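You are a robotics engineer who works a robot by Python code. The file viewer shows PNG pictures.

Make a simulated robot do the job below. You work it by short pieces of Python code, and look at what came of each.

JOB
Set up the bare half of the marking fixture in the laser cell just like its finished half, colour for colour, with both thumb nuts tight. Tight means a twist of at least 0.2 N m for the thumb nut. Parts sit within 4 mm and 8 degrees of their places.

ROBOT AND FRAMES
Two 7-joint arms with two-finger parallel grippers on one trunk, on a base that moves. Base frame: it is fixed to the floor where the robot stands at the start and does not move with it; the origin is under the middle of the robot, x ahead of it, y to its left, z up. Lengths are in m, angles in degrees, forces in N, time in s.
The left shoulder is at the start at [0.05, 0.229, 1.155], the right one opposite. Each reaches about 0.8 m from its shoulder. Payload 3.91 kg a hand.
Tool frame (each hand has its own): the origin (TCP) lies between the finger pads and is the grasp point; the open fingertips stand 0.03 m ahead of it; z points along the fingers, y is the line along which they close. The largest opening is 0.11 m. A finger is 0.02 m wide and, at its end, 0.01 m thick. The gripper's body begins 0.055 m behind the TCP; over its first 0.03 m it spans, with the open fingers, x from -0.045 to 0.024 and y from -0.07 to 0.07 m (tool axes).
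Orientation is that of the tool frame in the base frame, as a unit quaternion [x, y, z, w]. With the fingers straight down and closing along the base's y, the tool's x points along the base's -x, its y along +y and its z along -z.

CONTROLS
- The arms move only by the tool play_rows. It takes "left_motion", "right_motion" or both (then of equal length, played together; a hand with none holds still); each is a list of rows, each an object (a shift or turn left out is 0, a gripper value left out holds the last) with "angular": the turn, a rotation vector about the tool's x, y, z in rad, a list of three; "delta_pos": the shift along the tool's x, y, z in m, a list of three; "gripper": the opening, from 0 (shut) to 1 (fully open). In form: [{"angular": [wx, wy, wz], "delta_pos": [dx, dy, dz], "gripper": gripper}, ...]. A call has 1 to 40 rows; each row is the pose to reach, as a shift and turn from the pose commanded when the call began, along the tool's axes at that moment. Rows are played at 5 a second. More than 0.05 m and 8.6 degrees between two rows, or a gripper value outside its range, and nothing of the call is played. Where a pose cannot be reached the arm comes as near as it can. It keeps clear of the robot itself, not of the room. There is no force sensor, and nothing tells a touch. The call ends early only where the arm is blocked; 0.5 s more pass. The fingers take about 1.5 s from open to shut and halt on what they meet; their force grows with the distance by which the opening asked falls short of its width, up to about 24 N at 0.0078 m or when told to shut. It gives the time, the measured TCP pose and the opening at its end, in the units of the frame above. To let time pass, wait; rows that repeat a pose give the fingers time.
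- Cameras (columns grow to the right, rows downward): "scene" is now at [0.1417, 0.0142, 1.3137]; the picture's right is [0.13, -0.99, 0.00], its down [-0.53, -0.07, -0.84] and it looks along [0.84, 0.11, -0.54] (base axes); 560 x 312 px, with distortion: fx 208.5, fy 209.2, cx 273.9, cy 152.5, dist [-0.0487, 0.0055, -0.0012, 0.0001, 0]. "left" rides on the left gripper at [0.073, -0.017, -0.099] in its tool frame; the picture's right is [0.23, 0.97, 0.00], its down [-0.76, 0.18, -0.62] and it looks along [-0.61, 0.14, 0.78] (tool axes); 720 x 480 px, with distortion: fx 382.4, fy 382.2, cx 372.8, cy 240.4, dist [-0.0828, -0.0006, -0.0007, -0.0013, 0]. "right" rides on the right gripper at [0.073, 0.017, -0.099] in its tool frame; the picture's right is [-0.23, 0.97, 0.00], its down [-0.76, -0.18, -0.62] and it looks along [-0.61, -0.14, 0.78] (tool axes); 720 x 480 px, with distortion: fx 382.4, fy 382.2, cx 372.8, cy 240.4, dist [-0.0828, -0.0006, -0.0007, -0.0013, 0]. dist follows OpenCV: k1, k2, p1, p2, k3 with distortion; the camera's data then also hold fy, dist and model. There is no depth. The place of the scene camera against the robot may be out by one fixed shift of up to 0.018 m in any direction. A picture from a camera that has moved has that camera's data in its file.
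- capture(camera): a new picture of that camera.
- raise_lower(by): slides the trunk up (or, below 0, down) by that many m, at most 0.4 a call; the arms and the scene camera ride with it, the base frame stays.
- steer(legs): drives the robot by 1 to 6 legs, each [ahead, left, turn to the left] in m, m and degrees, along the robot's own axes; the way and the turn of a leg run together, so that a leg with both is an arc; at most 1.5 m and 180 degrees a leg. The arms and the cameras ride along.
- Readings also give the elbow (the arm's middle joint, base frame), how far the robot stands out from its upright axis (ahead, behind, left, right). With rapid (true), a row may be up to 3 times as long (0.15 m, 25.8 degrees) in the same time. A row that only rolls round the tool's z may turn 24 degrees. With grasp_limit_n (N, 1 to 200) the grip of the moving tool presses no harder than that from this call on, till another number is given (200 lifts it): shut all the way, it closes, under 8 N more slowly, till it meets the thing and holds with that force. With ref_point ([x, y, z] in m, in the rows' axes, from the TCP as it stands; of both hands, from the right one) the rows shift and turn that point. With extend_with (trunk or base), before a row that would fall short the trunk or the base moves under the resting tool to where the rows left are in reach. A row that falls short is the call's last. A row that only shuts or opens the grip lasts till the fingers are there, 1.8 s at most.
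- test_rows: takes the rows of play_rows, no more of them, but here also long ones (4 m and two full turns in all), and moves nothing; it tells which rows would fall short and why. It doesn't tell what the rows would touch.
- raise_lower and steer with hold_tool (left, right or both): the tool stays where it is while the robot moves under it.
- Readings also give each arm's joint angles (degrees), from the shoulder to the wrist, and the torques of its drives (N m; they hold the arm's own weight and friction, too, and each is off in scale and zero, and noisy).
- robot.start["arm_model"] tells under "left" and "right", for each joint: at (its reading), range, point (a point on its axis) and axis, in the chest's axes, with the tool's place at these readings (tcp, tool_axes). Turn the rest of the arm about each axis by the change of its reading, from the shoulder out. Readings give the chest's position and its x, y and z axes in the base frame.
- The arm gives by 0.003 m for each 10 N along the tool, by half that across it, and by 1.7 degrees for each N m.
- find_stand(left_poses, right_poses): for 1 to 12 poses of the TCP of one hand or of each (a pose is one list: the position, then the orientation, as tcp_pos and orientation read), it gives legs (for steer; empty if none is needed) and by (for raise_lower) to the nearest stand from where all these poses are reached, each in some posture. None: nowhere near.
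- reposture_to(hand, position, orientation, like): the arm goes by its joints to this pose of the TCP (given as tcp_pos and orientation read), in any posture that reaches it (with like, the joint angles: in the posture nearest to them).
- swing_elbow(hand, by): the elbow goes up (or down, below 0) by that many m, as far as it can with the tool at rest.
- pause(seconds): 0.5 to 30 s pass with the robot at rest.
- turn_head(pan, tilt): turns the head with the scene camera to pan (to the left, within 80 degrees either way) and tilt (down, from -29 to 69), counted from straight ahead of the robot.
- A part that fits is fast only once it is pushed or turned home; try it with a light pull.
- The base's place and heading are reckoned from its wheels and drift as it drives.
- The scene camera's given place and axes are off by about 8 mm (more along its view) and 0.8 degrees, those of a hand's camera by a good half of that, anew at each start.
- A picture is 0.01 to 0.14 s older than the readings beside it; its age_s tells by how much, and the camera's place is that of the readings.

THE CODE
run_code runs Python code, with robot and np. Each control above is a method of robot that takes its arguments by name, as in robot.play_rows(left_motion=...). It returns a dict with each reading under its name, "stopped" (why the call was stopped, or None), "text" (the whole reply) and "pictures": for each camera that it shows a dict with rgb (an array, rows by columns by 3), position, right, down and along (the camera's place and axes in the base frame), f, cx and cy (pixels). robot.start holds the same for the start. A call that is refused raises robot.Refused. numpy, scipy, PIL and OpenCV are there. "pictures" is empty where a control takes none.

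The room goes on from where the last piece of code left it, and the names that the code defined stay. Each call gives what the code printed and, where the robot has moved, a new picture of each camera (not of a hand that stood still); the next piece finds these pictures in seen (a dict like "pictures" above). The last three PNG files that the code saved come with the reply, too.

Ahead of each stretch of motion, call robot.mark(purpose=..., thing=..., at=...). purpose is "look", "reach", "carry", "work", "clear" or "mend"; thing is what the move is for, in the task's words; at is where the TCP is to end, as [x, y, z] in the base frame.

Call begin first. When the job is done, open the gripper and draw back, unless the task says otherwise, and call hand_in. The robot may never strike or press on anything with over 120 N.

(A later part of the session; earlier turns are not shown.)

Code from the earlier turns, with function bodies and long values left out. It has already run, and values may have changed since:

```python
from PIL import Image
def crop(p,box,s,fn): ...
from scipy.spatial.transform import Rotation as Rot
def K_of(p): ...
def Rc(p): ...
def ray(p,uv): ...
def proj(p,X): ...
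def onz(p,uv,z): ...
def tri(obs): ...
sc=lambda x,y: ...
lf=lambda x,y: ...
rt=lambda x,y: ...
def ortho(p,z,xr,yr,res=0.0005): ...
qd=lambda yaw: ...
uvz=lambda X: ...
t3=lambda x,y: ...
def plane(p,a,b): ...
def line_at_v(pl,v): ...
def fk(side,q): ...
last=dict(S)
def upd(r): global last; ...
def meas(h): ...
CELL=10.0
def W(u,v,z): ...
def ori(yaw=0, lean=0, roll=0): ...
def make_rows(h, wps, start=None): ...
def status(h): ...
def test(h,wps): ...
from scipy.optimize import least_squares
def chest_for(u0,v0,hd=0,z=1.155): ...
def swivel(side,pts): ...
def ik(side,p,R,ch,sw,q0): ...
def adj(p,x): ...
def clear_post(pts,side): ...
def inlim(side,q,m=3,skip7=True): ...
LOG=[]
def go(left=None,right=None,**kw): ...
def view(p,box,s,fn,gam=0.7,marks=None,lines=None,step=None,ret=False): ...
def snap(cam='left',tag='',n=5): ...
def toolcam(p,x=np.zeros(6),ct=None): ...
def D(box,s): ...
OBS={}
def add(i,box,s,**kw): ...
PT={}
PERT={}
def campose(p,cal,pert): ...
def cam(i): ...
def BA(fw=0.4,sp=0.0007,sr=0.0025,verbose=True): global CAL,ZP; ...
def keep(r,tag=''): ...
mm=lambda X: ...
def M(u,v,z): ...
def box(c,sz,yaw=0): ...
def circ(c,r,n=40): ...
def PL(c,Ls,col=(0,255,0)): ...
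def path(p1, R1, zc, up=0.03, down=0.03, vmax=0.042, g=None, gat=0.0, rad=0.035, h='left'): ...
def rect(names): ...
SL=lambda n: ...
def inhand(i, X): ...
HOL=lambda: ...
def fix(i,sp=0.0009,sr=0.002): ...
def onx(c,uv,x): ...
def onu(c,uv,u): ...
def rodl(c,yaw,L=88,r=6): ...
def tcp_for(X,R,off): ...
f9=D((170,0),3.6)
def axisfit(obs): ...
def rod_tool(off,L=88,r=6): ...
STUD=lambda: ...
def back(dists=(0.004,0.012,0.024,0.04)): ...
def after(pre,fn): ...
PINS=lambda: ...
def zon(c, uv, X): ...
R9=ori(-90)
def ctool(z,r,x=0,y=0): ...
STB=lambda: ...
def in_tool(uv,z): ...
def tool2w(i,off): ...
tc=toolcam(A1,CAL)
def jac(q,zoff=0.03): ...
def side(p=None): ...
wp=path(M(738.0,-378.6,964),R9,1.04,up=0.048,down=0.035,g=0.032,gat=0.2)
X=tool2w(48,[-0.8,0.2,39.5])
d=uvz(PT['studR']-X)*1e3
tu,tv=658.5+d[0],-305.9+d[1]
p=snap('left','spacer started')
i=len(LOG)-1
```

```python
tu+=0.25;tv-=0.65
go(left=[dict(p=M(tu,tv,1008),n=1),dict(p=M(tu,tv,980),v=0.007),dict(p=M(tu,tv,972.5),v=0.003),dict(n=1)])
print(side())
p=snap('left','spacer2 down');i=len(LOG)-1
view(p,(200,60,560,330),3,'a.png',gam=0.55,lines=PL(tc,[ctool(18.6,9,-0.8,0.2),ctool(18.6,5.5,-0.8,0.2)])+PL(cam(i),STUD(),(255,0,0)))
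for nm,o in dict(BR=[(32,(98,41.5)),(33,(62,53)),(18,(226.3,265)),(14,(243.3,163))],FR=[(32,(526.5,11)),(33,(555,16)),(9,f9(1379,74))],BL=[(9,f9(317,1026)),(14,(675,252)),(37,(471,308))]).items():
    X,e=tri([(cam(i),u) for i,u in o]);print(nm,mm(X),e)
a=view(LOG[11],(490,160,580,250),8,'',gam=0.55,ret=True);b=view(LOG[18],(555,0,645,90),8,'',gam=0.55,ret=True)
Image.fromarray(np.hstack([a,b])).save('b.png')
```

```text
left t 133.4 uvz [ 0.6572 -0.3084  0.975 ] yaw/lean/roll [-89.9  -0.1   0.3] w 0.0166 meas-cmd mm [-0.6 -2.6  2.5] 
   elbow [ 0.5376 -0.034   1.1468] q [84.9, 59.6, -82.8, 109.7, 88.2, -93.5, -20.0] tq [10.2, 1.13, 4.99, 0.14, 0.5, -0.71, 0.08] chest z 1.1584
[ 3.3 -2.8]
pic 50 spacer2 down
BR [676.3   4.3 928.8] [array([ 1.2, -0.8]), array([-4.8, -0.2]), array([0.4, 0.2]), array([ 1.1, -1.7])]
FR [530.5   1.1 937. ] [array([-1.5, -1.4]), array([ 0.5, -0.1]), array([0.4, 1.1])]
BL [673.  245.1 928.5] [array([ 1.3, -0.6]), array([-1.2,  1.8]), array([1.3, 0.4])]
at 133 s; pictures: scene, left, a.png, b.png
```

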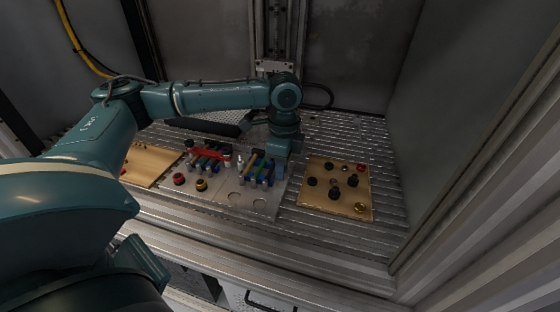

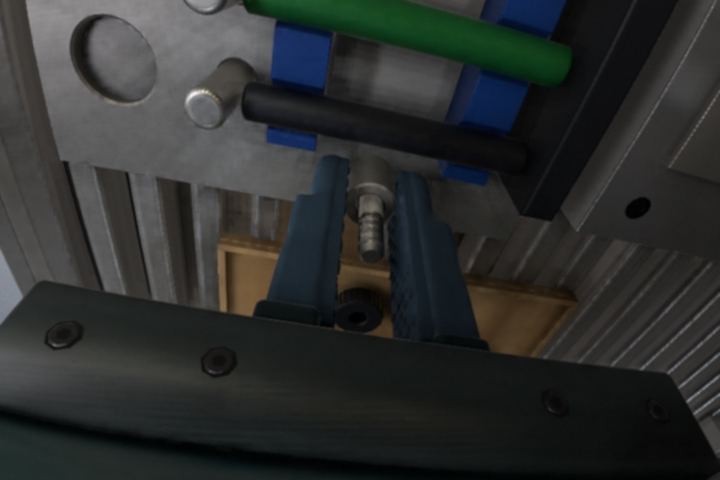

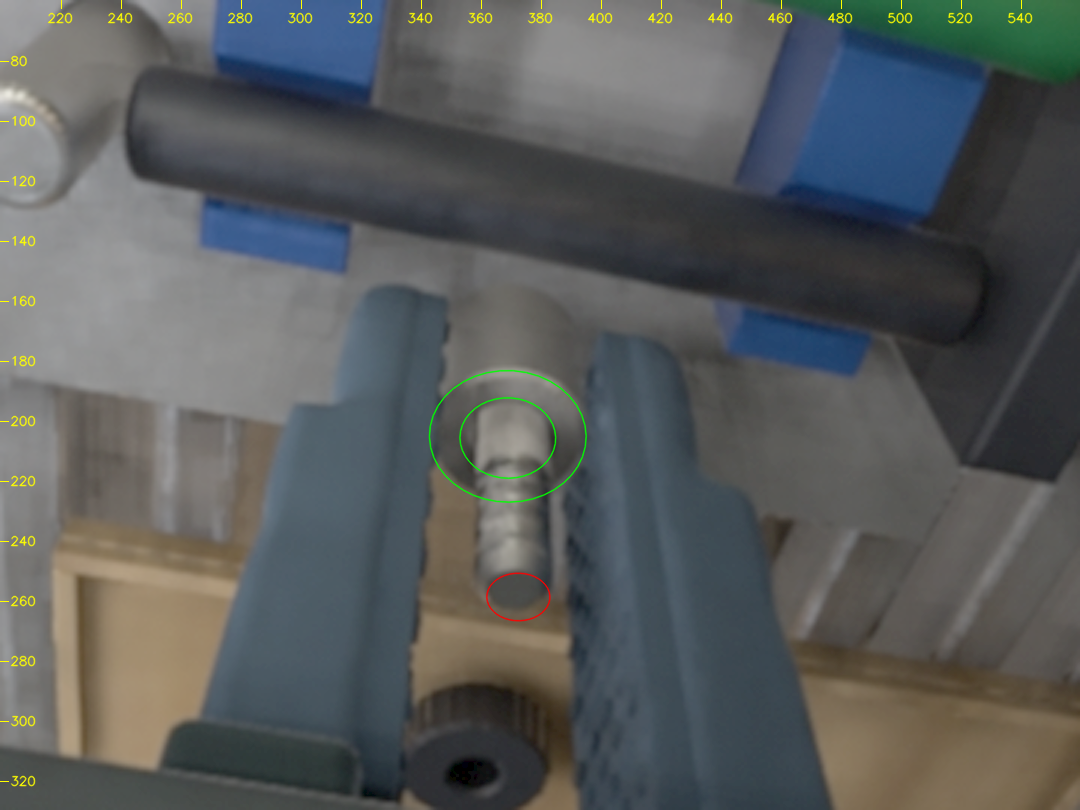

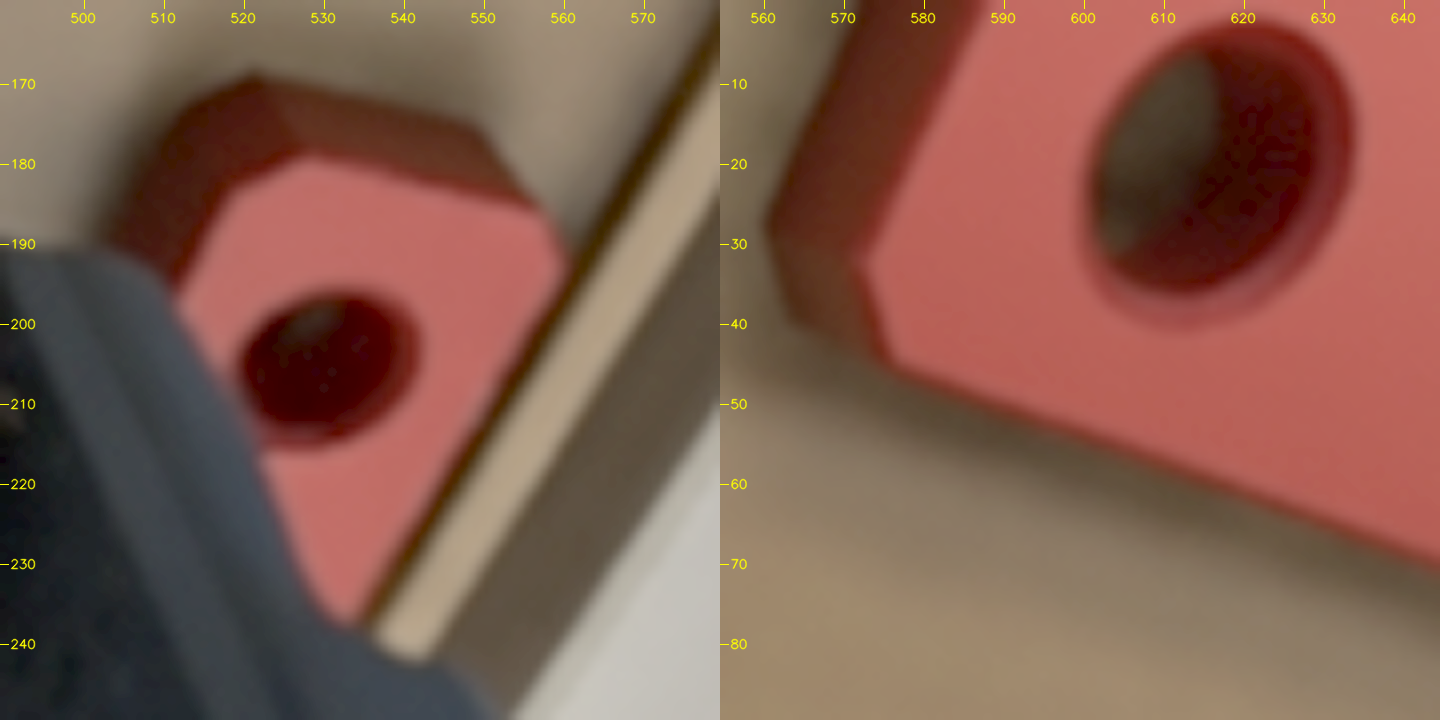

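```python
PERT[11]=PERT[10]+np.r_[M(-0.0,-0.4,0),0,0,0]
fa=D((490,160),8);fb=D((555,0),8)
X,e=tri([(cam(11),fa(330,370)),(cam(18),fb(498,177)),(cam(9),f9(1026,679))]);print('hole',mm(X),e)
X,e=tri([(cam(11),fa(305,158)),(cam(18),fb(140,262))]);print('top corner',mm(X),e)
X,e=tri([(cam(11),fa(255,70)),(cam(18),fb(45,228))]);print('bottom corner',mm(X),e)
for t,b in(((305,158),(255,70)),((540,210),(480,127))):
    B=onz(cam(11),fa(*b),0.9245);print(mm(B),zon(cam(11),fa(*t),B))
for z in(0.9325,0.9345): print([mm(onz(cam(11),fa(*a),z)) for a in[(330,370),(178,300),(565,272),(355,622)]],mm(onz(cam(9),f9(868,1072),z)),mm(onz(cam(37),(597,6),z)),mm(onz(cam(36),(556,5),z)))
print('rim',[mm(onz(cam(11),fa(*a),0.9275)) for a in[(720,50),(375,630),(720,170),(425,660)]])
robot.mark(purpose='clear',thing='second white spacer',at=M(tu,tv,1025).tolist())
go(left=[dict(p=M(tu+0.7,tv-0.6,973.3),n=1),dict(g=0.027,n=1)])
robot.mark(purpose='reach',thing='red clamp bar',at=M(543.3,170,958).tolist())
wp=path(M(543.3,170,985),ori(-88.9),1.05,up=0.048,down=0.02,g=0.034,gat=0.2);test('left',wp);go(left=wp)
p=snap('left','over bar');i=len(LOG)-1
def barl(c,yaw,th=9):
    R=Rot.from_euler('z',CELL+yaw,degrees=True)
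    return box(c,(21,131,th),yaw)+[circ(np.array(c)+R.apply([0,s*0.056,th/1e3]),5.3) for s in(-1,1)]
view(p,(260,0,500,330),4.4,'a.png',gam=0.55,lines=PL(cam(i),barl(M(543.3,170,924.5),1.1)))
```

```text
hole [545.1 113.1 934.8] [array([-0.4, -0.1]), array([-0.6,  0.4]), array([0.4, 0.3])]
top corner [551.8 102.2 933.8] [array([ 0. , -0.1]), array([0.2, 0. ])]
bottom corner [552.  101.8 925.4] [array([-0.1,  0.3]), array([-0.4, -0.1])]
[551.6 102.  924.5] (np.float64(933.7), np.float64(0.3))
[537.8 101.9 924.5] (np.float64(933.3), np.float64(0.0))
[array([543.4, 114.3, 932.5]), array([553.6, 112.3, 932.5]), array([533.9, 105.4, 932.5]), array([533.4, 129.7, 932.5])] [542.5 226.3 932.5] [543.3 227.2 932.5] [544.7 226.3 932.5]
[array([544.6, 113.3, 934.5]), array([554.7, 111.3, 934.5]), array([535.3, 104.5, 934.5]), array([534.8, 128.4, 934.5])] [543.3 224.3 934.5] [543.4 226.2 934.5] [544.8 225.5 934.5]
rim [array([529.3,  93.2, 927.5]), array([528.4, 133.1, 927.5]), array([525.3,  99.6, 927.5]), array([524.1, 134.4, 927.5])]
left t 134.1 uvz [ 0.6572 -0.308   0.9747] yaw/lean/roll [-89.9   0.1  -0.2] w 0.0268 meas-cmd mm [-1.3 -1.6  1.4] 
   elbow [ 0.5376 -0.034   1.1468] q [84.9, 59.5, -82.8, 109.2, 88.7, -93.5, -20.4] tq [11.41, 0.0, 6.43, -0.32, 0.02, 0.07, 0.11] chest z 1.1584
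19 every row is in reach
left t 138.3 uvz [0.5444 0.1702 0.986 ] yaw/lean/roll [-88.9   0.1  -0.1] w 0.0341 meas-cmd mm [1.1 0.2 1. ] 
   elbow [0.2544 0.091  1.1804] q [82.5, 119.7, -85.0, 88.4, 93.8, -88.8, -100.0] tq [-0.24, 1.85, 6.18, -0.12, 0.01, 0.06, 0.08] chest z 1.1618
pic 51 over bar
at 138 s; pictures: scene, left, a.png
```

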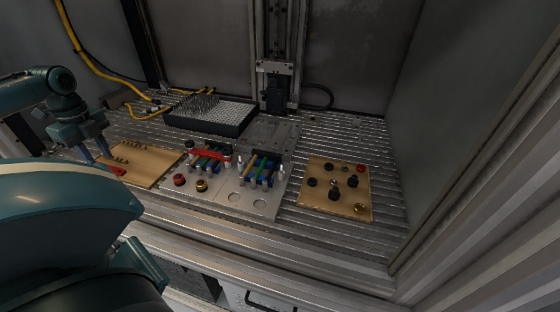

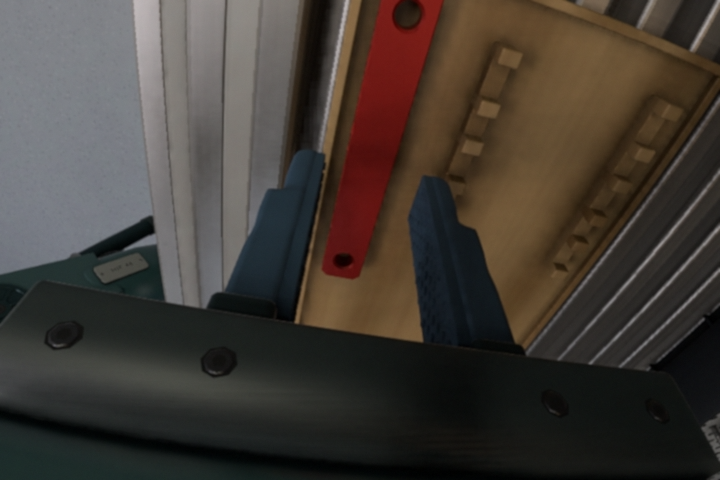

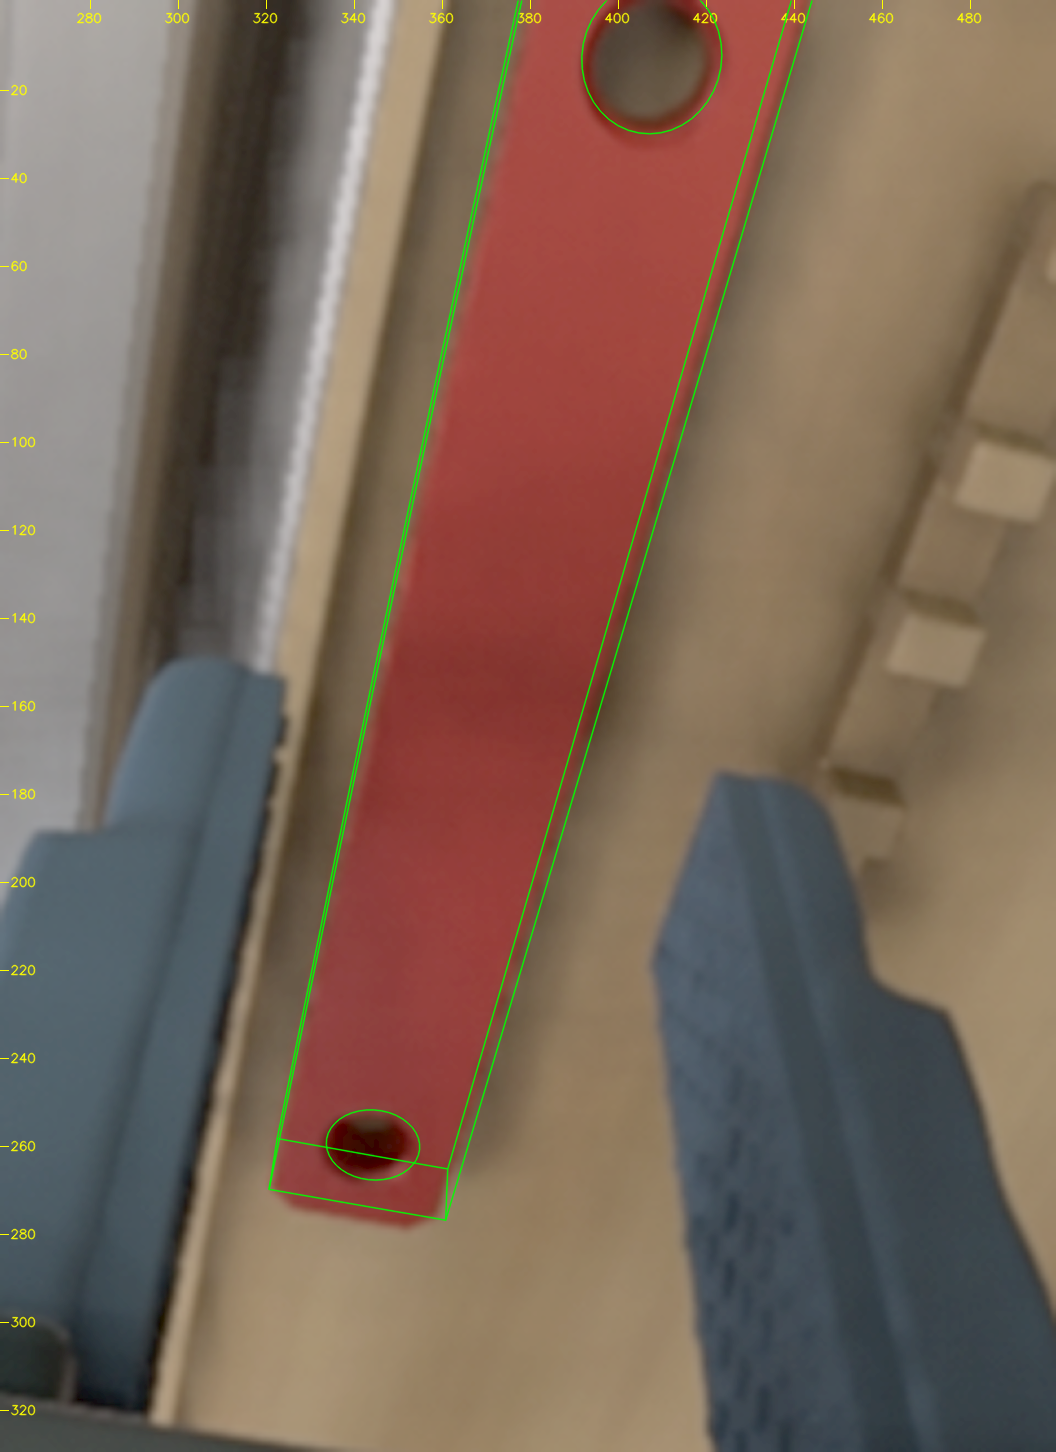

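```python
go(left=[dict(p=M(543.5,169.6,957.6),v=0.007,g=0.027),dict(n=1)])
print(side())
go(left=[dict(g=0.0,n=1)],grasp_limit_n=22)
p=snap('left','bar gripped');i=len(LOG)-1
def bar_tool(x,z,y=0): return [ctool(z,5.3,x+56,y),ctool(z,5.3,x-56,y),ctool(z,4.5,x+56,y)]+[np.c_[np.linspace(x-65,x+65,10),np.full(10,y+s*10),np.full(10,z)]/1e3 for s in(-1,1)]
view(p,(280,0,480,330),4.4,'a.png',gam=0.55,lines=PL(tc,bar_tool(0,24.5)))
```

```text
left t 139.4 uvz [0.5452 0.1687 0.9594] yaw/lean/roll [-88.9   0.1  -0.2] w 0.0267 meas-cmd mm [ 1.7 -0.9  1.8] 
   elbow [0.2549 0.0922 1.1795] q [82.6, 119.4, -89.5, 88.8, 93.9, -84.3, -99.6] tq [-0.98, 0.89, 6.14, -0.88, -0.03, 0.17, 0.09] chest z 1.1618
[-0.2 -0.3]
left t 140.0 uvz [0.5448 0.1689 0.9593] yaw/lean/roll [-88.9   0.1  -0.2] w 0.0195 meas-cmd mm [ 1.3 -0.7  1.7] 
   elbow [0.2549 0.0922 1.1795] q [82.6, 119.4, -89.5, 88.8, 93.9, -84.3, -99.6] tq [-1.02, 0.91, 6.1, -0.43, 0.11, 0.33, 0.1] chest z 1.1618
pic 52 bar gripped
at 140 s; pictures: scene, left, a.png
```

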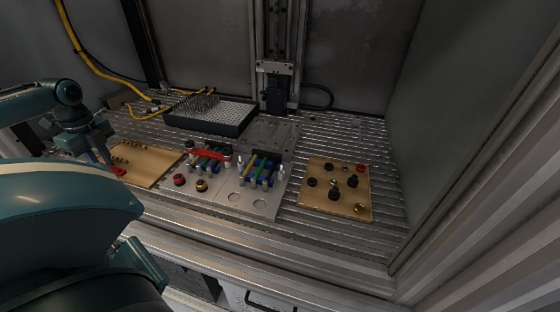

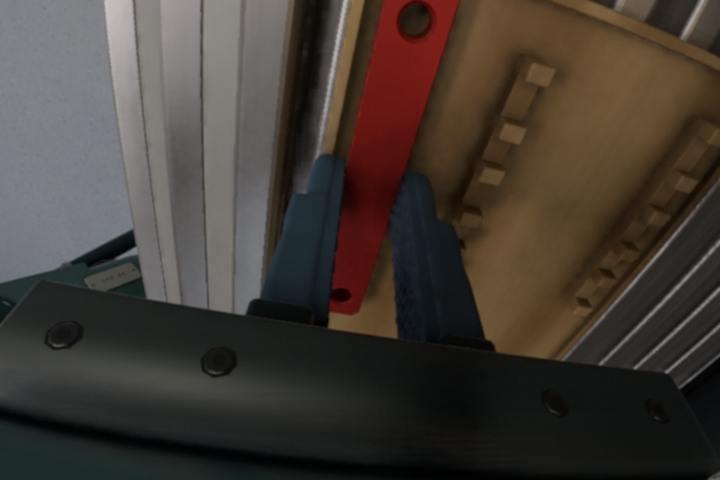

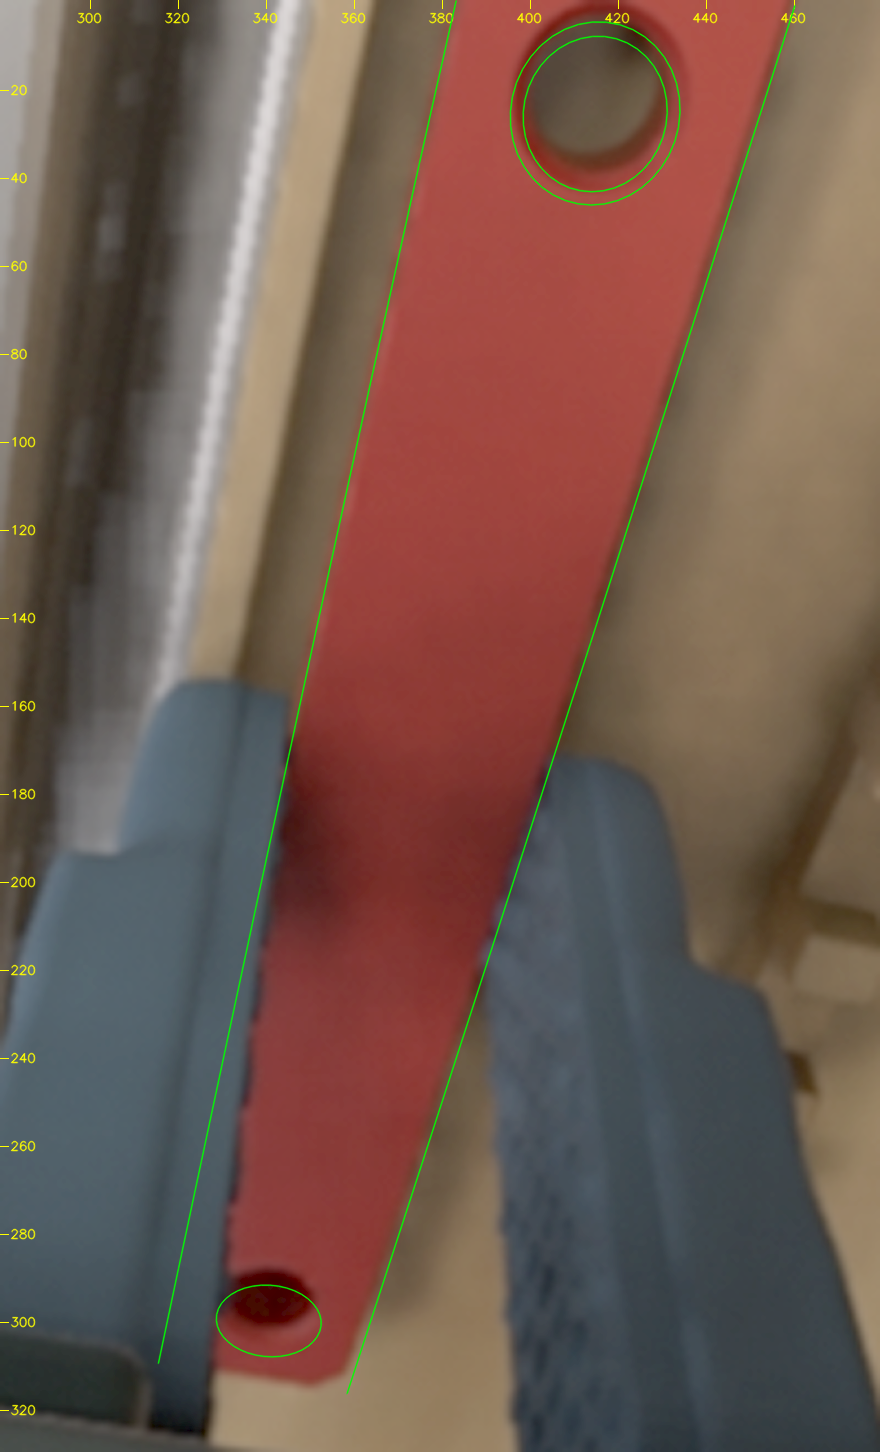

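```python
Rb=ori(-89.3)
robot.mark(purpose='carry',thing='red clamp bar',at=M(657.7,-251.7,990).tolist())
wp=path(M(657.7,-251.7,1021),Rb,1.055,up=0.055,down=0.012,vmax=0.036);test('left',wp);go(left=wp)
p=snap('left','bar over studs');i=len(LOG)-1
view(p,(200,0,560,330),4,'a.png',gam=0.55,lines=PL(tc,bar_tool(1.3,25.5))+PL(cam(i),PINS()+STUD(),(255,255,0)))
view(p,(200,0,560,330),4,'b.png',gam=0.55)
```

```text
19 every row is in reach
left t 144.2 uvz [ 0.657  -0.2539  1.022 ] yaw/lean/roll [-89.4   0.3  -0. ] w 0.0195 meas-cmd mm [-0.7 -2.2  1. ] 
   elbow [ 0.5086 -0.001   1.1377] q [78.7, 66.8, -66.5, 111.1, 90.6, -103.7, -25.9] tq [10.6, 1.29, 6.12, -0.2, 0.04, 0.11, 0.15] chest z 1.1595
pic 53 bar over studs
at 144 s; pictures: scene, left, a.png, b.png
```

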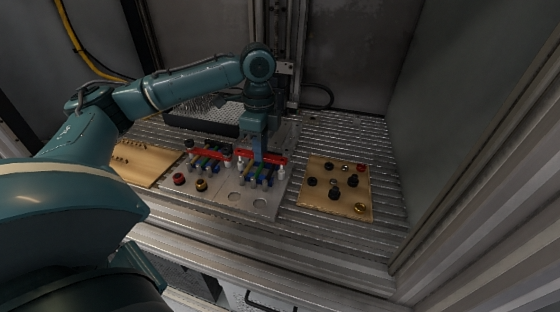

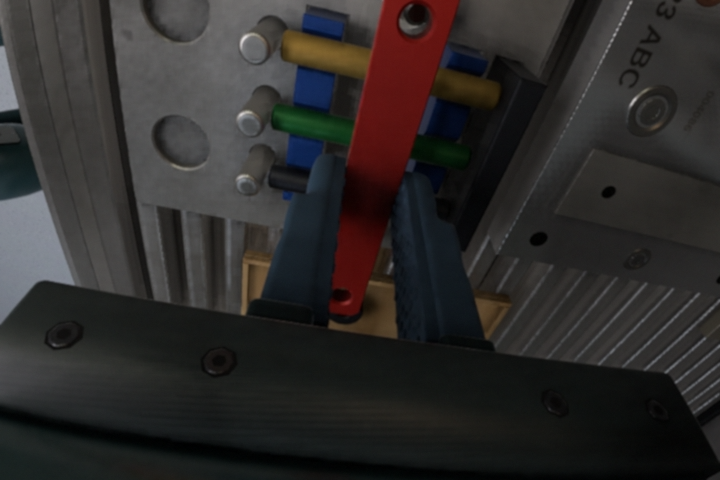

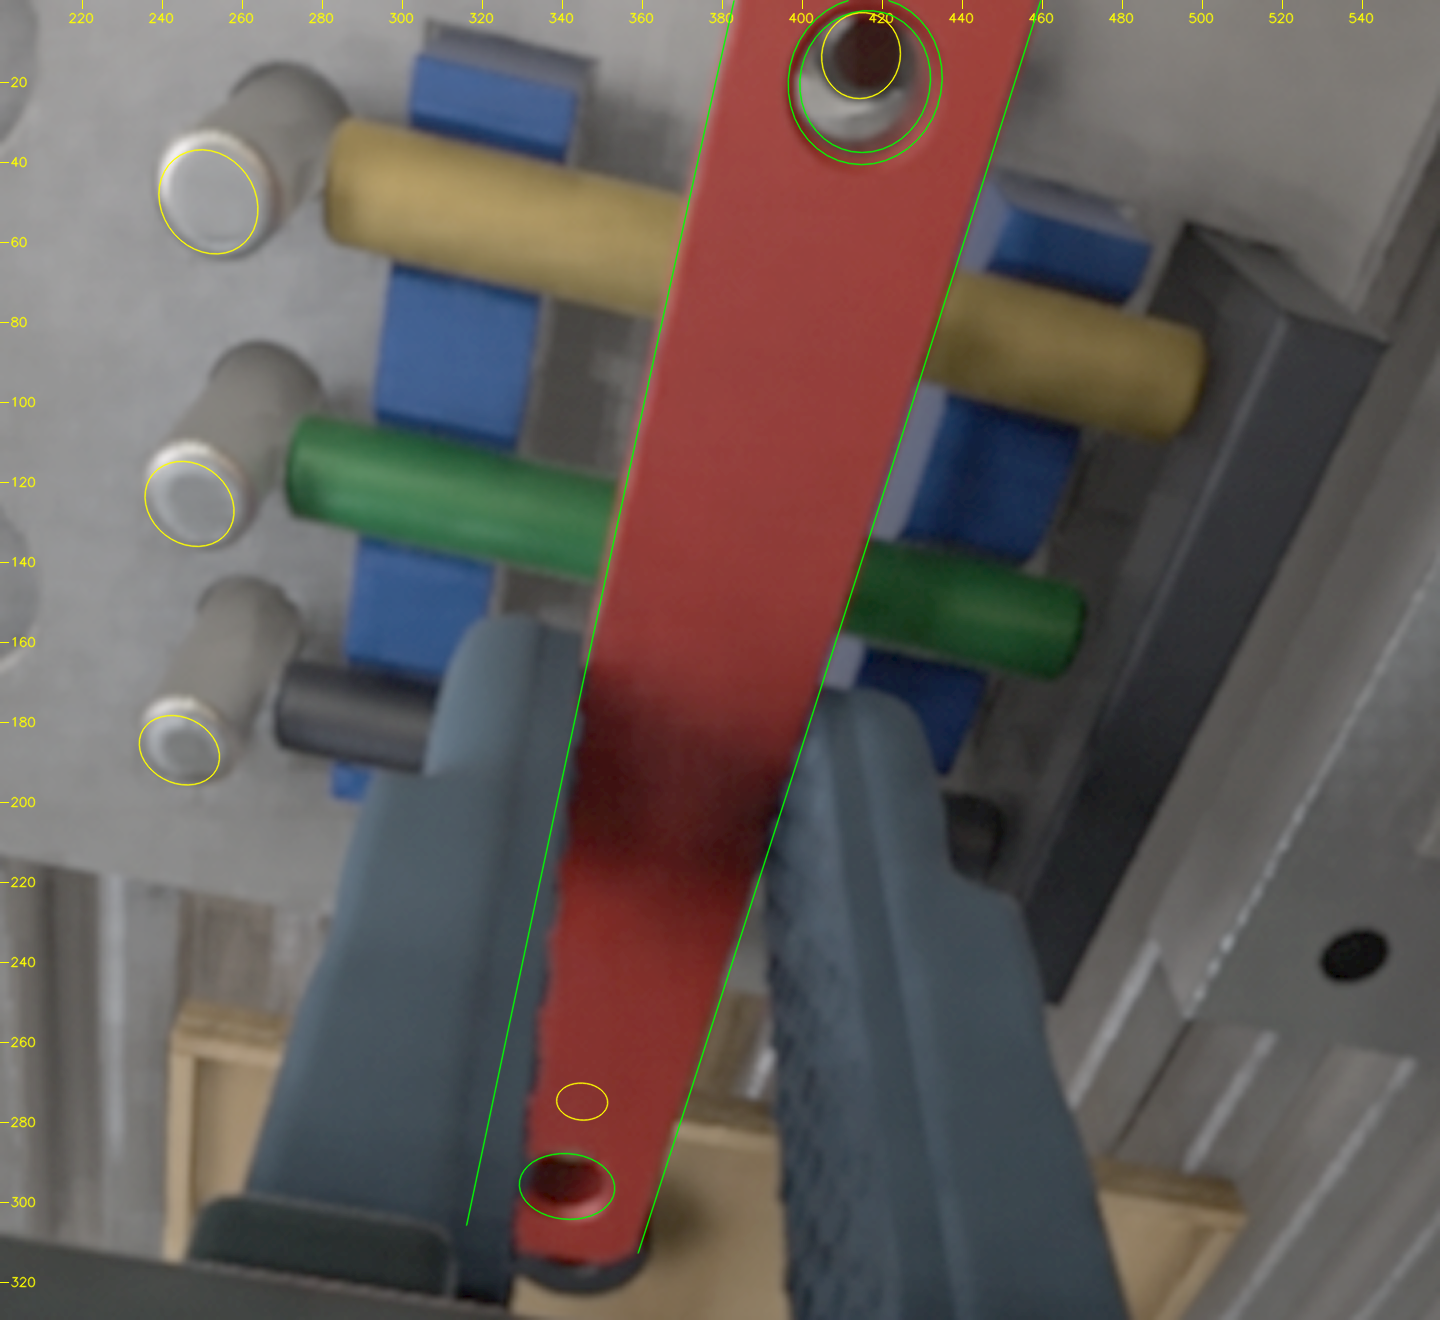

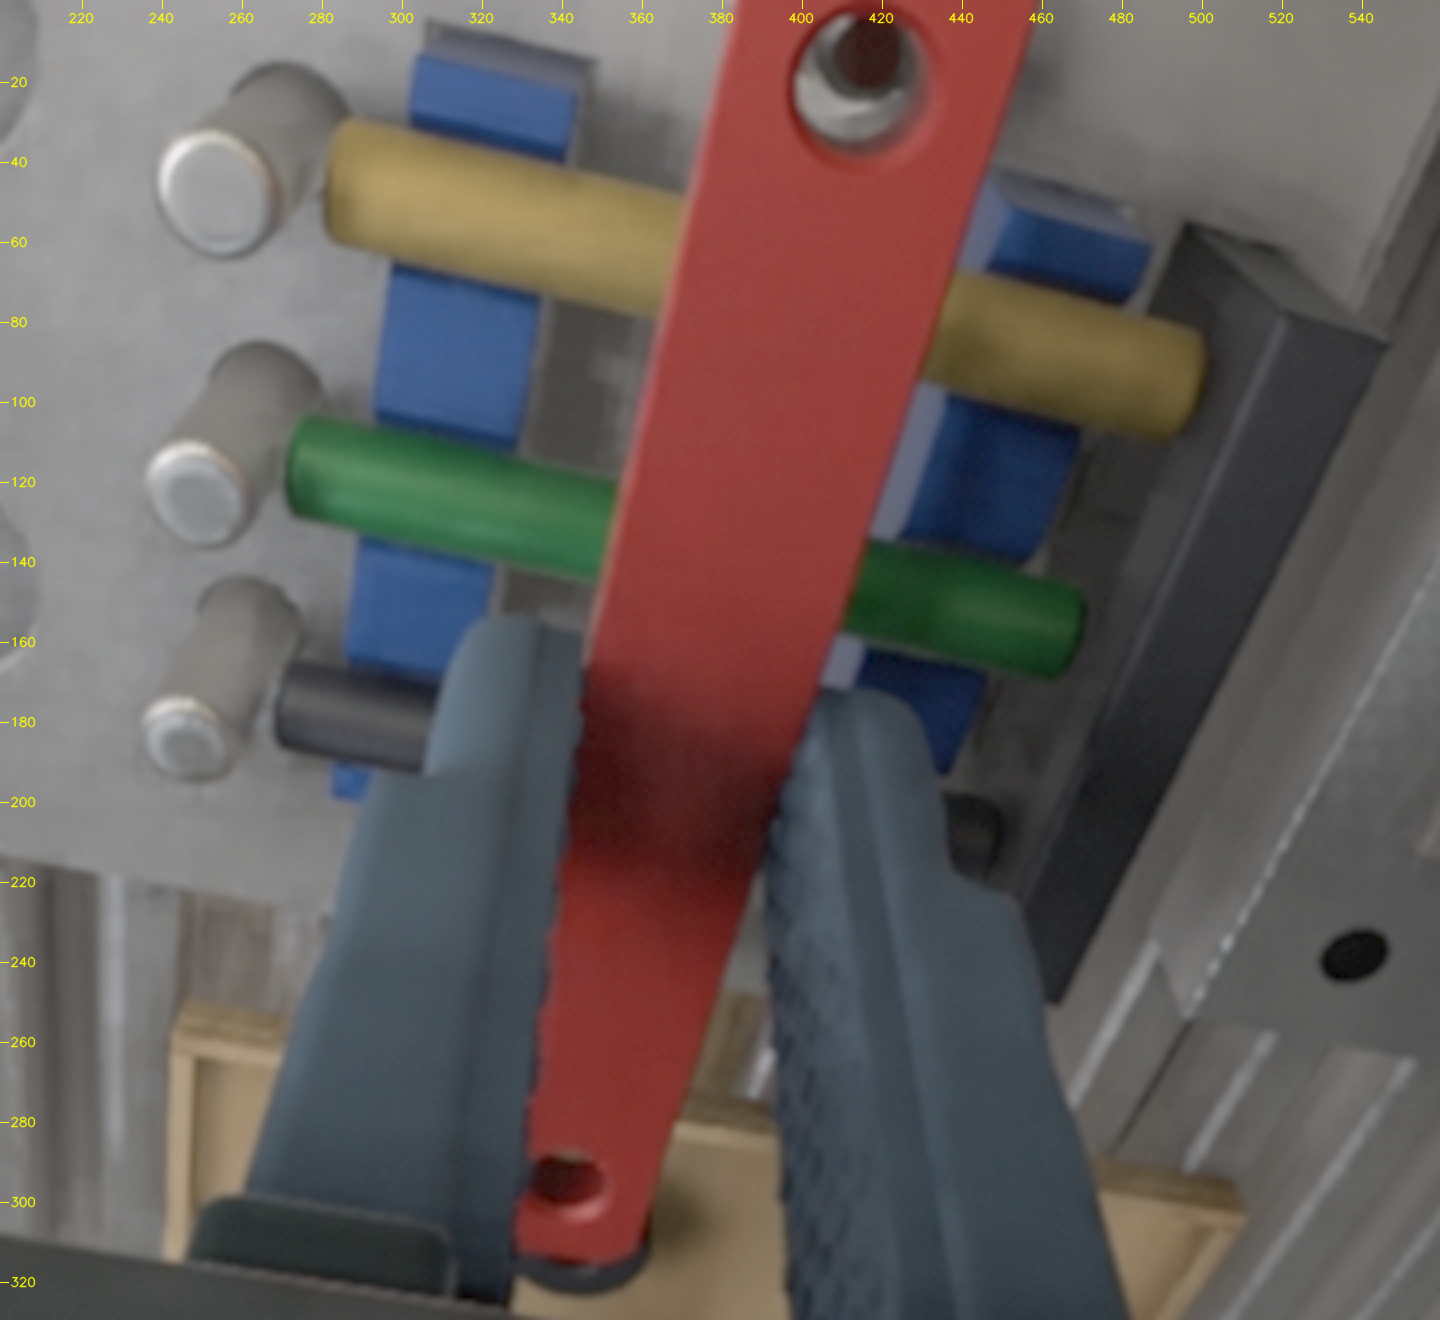

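```python
add(53,(200,0),4,bpL=(214,196),bpM=(194,498),bpR=(184,745),studL=(867,54),bh=(1354,955),s1nl=(426,18),s1fl=(598,59))
OBS[53].update(bh2=(609,191.7),pR=(180.5,141.8),cFR=(142.5,203.5),scr=(650,111))
fix(53);f=D((200,0),4)
r=least_squares(lambda x:np.r_[proj(tc,np.array([x[0]+56,x[1],x[3]])/1e3)-f(864,86),proj(tc,np.array([x[0]-56,x[2],x[3]])/1e3)-f(567,1186)],[1,0,0,25]);x=r.x;print(x,r.fun)
hl=tool2w(53,[x[0]+56,x[1],x[3]+9]);hr=tool2w(53,[x[0]-56,x[2],x[3]+9])
dl=uvz(PT['studL']-hl)*1e3;dr=uvz(PT['studR']-hr)*1e3;print(mm(hl),mm(hr),dl,dr)
print(mm(onz(cam(53),f(867,54),0.982)))
```

```text
fix 53 [-0.5 -0.3  1. ] [-0.15 -0.03 -0.13] {'bpL': [0.2, 0.2], 'bpM': [0.5, 0.0], 'bpR': [0.5, -0.3], 'studL': [-0.4, -1.2], 'bh': [0.5, 0.2], 's1nl': [0.4, 0.5], 's1fl': [-0.3, 0.4], 'bh2': [-0.5, 0.2], 'pR': [-0.3, 1.2], 'cFR': [-6.4, -2.0], 'scr': [0.3, 0.1]}
[ 1.0321  0.0632  0.0759 25.8527] [ 0. -0.  0.  0.]
[ 656.7 -195.1  987. ] [ 657.9 -307.1  987.3] [ 1.1325  0.9558 -5.1174] [ 1.2751  1.3589 -5.0516]
[ 658.1 -194.4  982. ]
at 144 s; pictures: none, as the robot has not moved
```

```python
tu,tv=657.7+1.2,-251.7+0.95
go(left=[dict(p=M(tu,tv,1018.5),n=2),dict(p=M(tu,tv,1009),v=0.0025)])
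print(side())
p=snap('left','bar started');i=len(LOG)-1
view(p,(280,0,480,330),4,'a.png',gam=0.55,lines=PL(tc,bar_tool(1.03,25.85)))
```

```text
left t 145.7 uvz [ 0.6595 -0.2531  1.0075] yaw/lean/roll [-89.4   0.3  -0. ] w 0.0195 meas-cmd mm [ 0.6 -2.3 -1.5] 
   elbow [0.507  0.0009 1.1366] q [77.1, 67.2, -67.1, 111.0, 89.4, -101.9, -26.6] tq [10.52, 1.93, 6.44, 0.07, -0.04, 0.14, 0.07] chest z 1.1595
[-0.4 -0. ]
pic 54 bar started
at 146 s; pictures: scene, left, a.png
```

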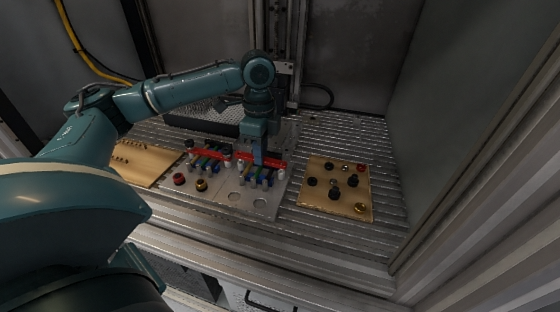

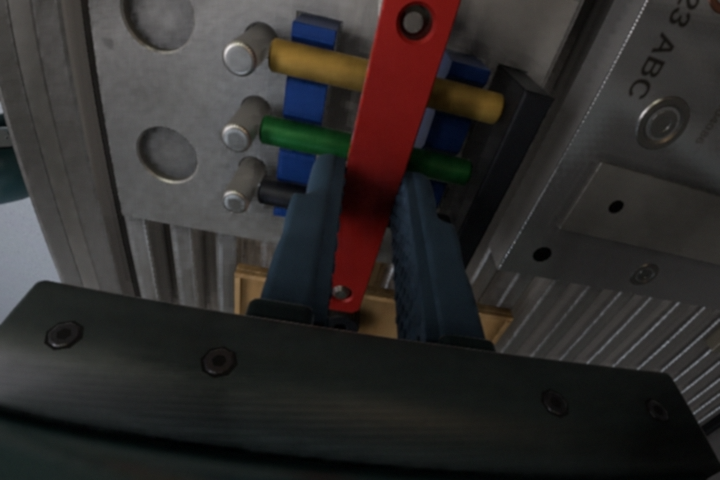

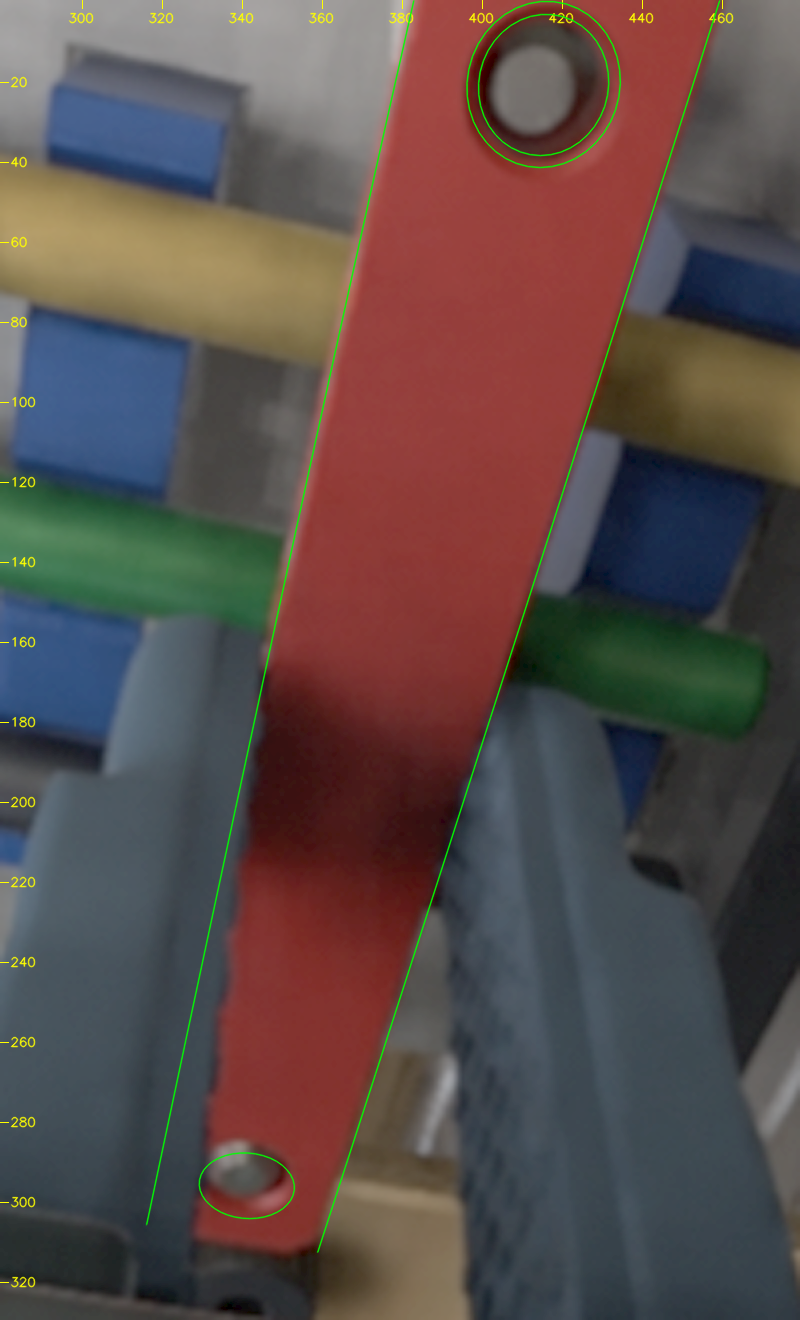

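```python
go(left=[dict(p=M(tu-0.3,tv-0.2,996),v=0.005),dict(p=M(tu-0.3,tv-0.2,989.3),v=0.0025),dict(n=1)])
print(side())
p=snap('left','bar down');i=len(LOG)-1
view(p,(200,0,560,330),4,'a.png',gam=0.55,lines=PL(tc,bar_tool(1.03,25.85))+PL(cam(i),PINS()+STUD(),(255,255,0)))
```

```text
left t 147.2 uvz [ 0.6589 -0.2532  0.9922] yaw/lean/roll [-89.3   0.1   0.1] w 0.0195 meas-cmd mm [ 0.3 -2.2  2.9] 
   elbow [0.5075 0.001  1.13  ] q [75.1, 67.6, -67.7, 111.3, 87.8, -99.7, -26.8] tq [7.88, 0.81, 3.8, -0.29, -0.02, 0.09, 0.15] chest z 1.1591
[-0.2 -0.2]
pic 55 bar down
at 147 s; pictures: scene, left, a.png
```

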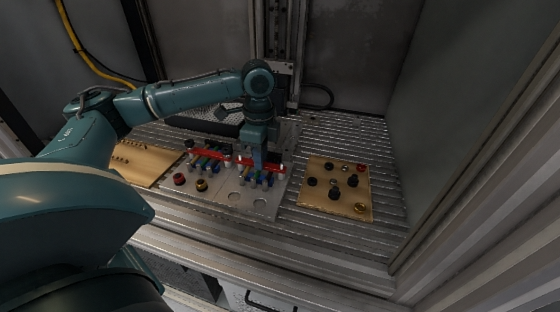

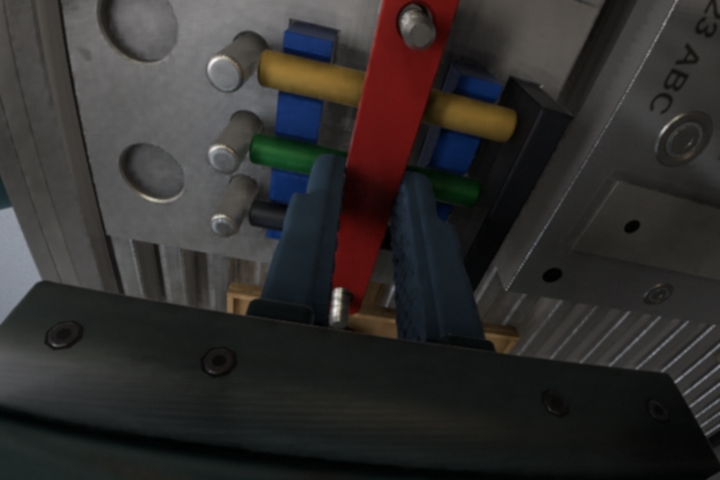

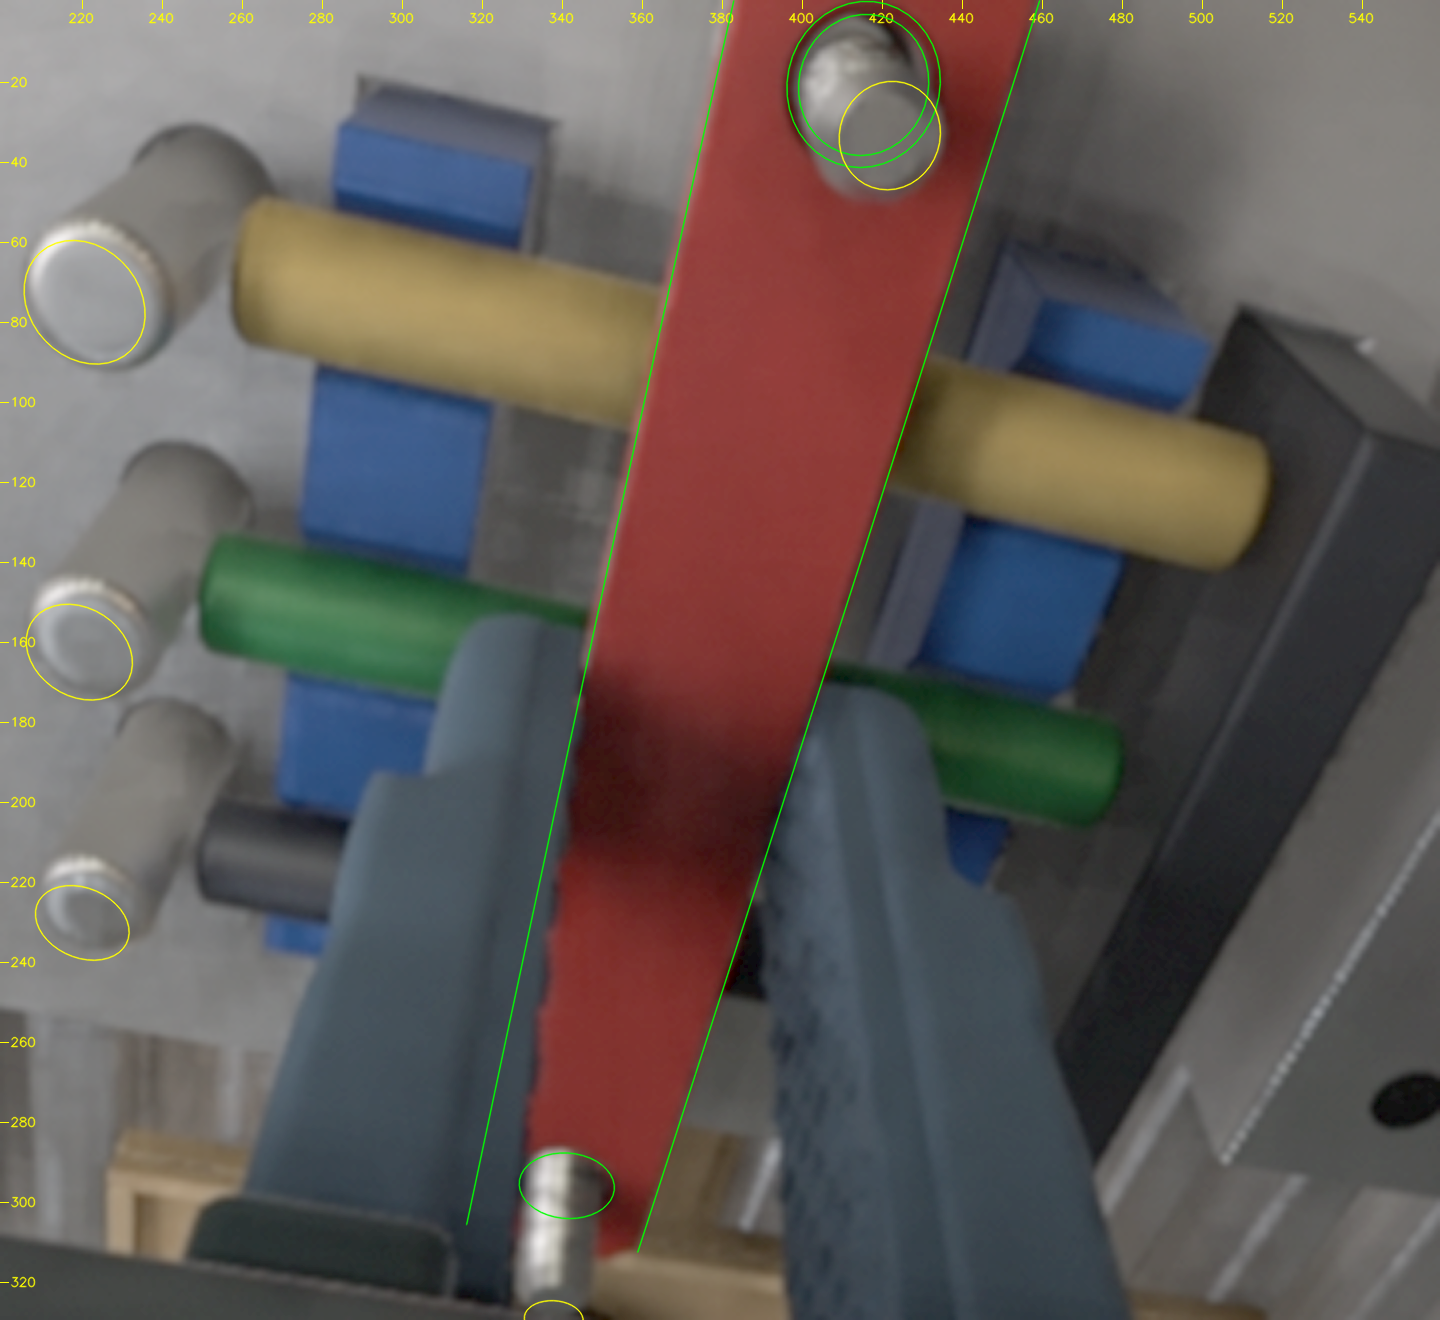

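```python
C=PT['fnR'].copy();print(mm(C))
def at(z): return np.r_[C[:2],z/1e3]
ims=[]
for j in(34,41,42,39):
    c=cam(j);m=proj(c,at(968));x0=int(np.clip(m[0]-70,0,580));y0=int(m[1]-75)
    L=PL(c,[circ(at(989.6),12.3),circ(at(989.6),5.3)])+PL(c,[circ(at(965.9),9),circ(at(972),9)],(255,255,0))+PL(c,[circ(at(933.8),9)],(0,255,255))
    ims.append(view(LOG[j],(x0,y0,x0+140,y0+150),5,'',gam=0.5,lines=L,ret=True,step=20))
Image.fromarray(np.vstack([np.hstack(ims[:2]),np.hstack(ims[2:])])).save('a.png')
ims=[]
for j,k in((24,'nutA'),(47,'nutB'),(38,'nutA'),(24,'wA')):
    c=cam(j);X=PT[k];m=proj(c,X-[0,0,0.006]);x0=int(np.clip(m[0]-45,0,630));y0=int(m[1]-45);r=12.3 if k[0]=='n' else 9
    L=PL(c,[circ(X,r),circ(X,5.3)])+PL(c,[circ(np.r_[X[:2],0.9245],r)],(255,255,0))
    ims.append(view(LOG[j],(x0,y0,x0+90,y0+90),7,'',gam=0.5,lines=L,ret=True,step=20))
Image.fromarray(np.vstack([np.hstack(ims[:2]),np.hstack(ims[2:])])).save('b.png')
```

```text
[ 657.2 -156.1  989.6]
at 147 s; pictures: a.png, b.png
```

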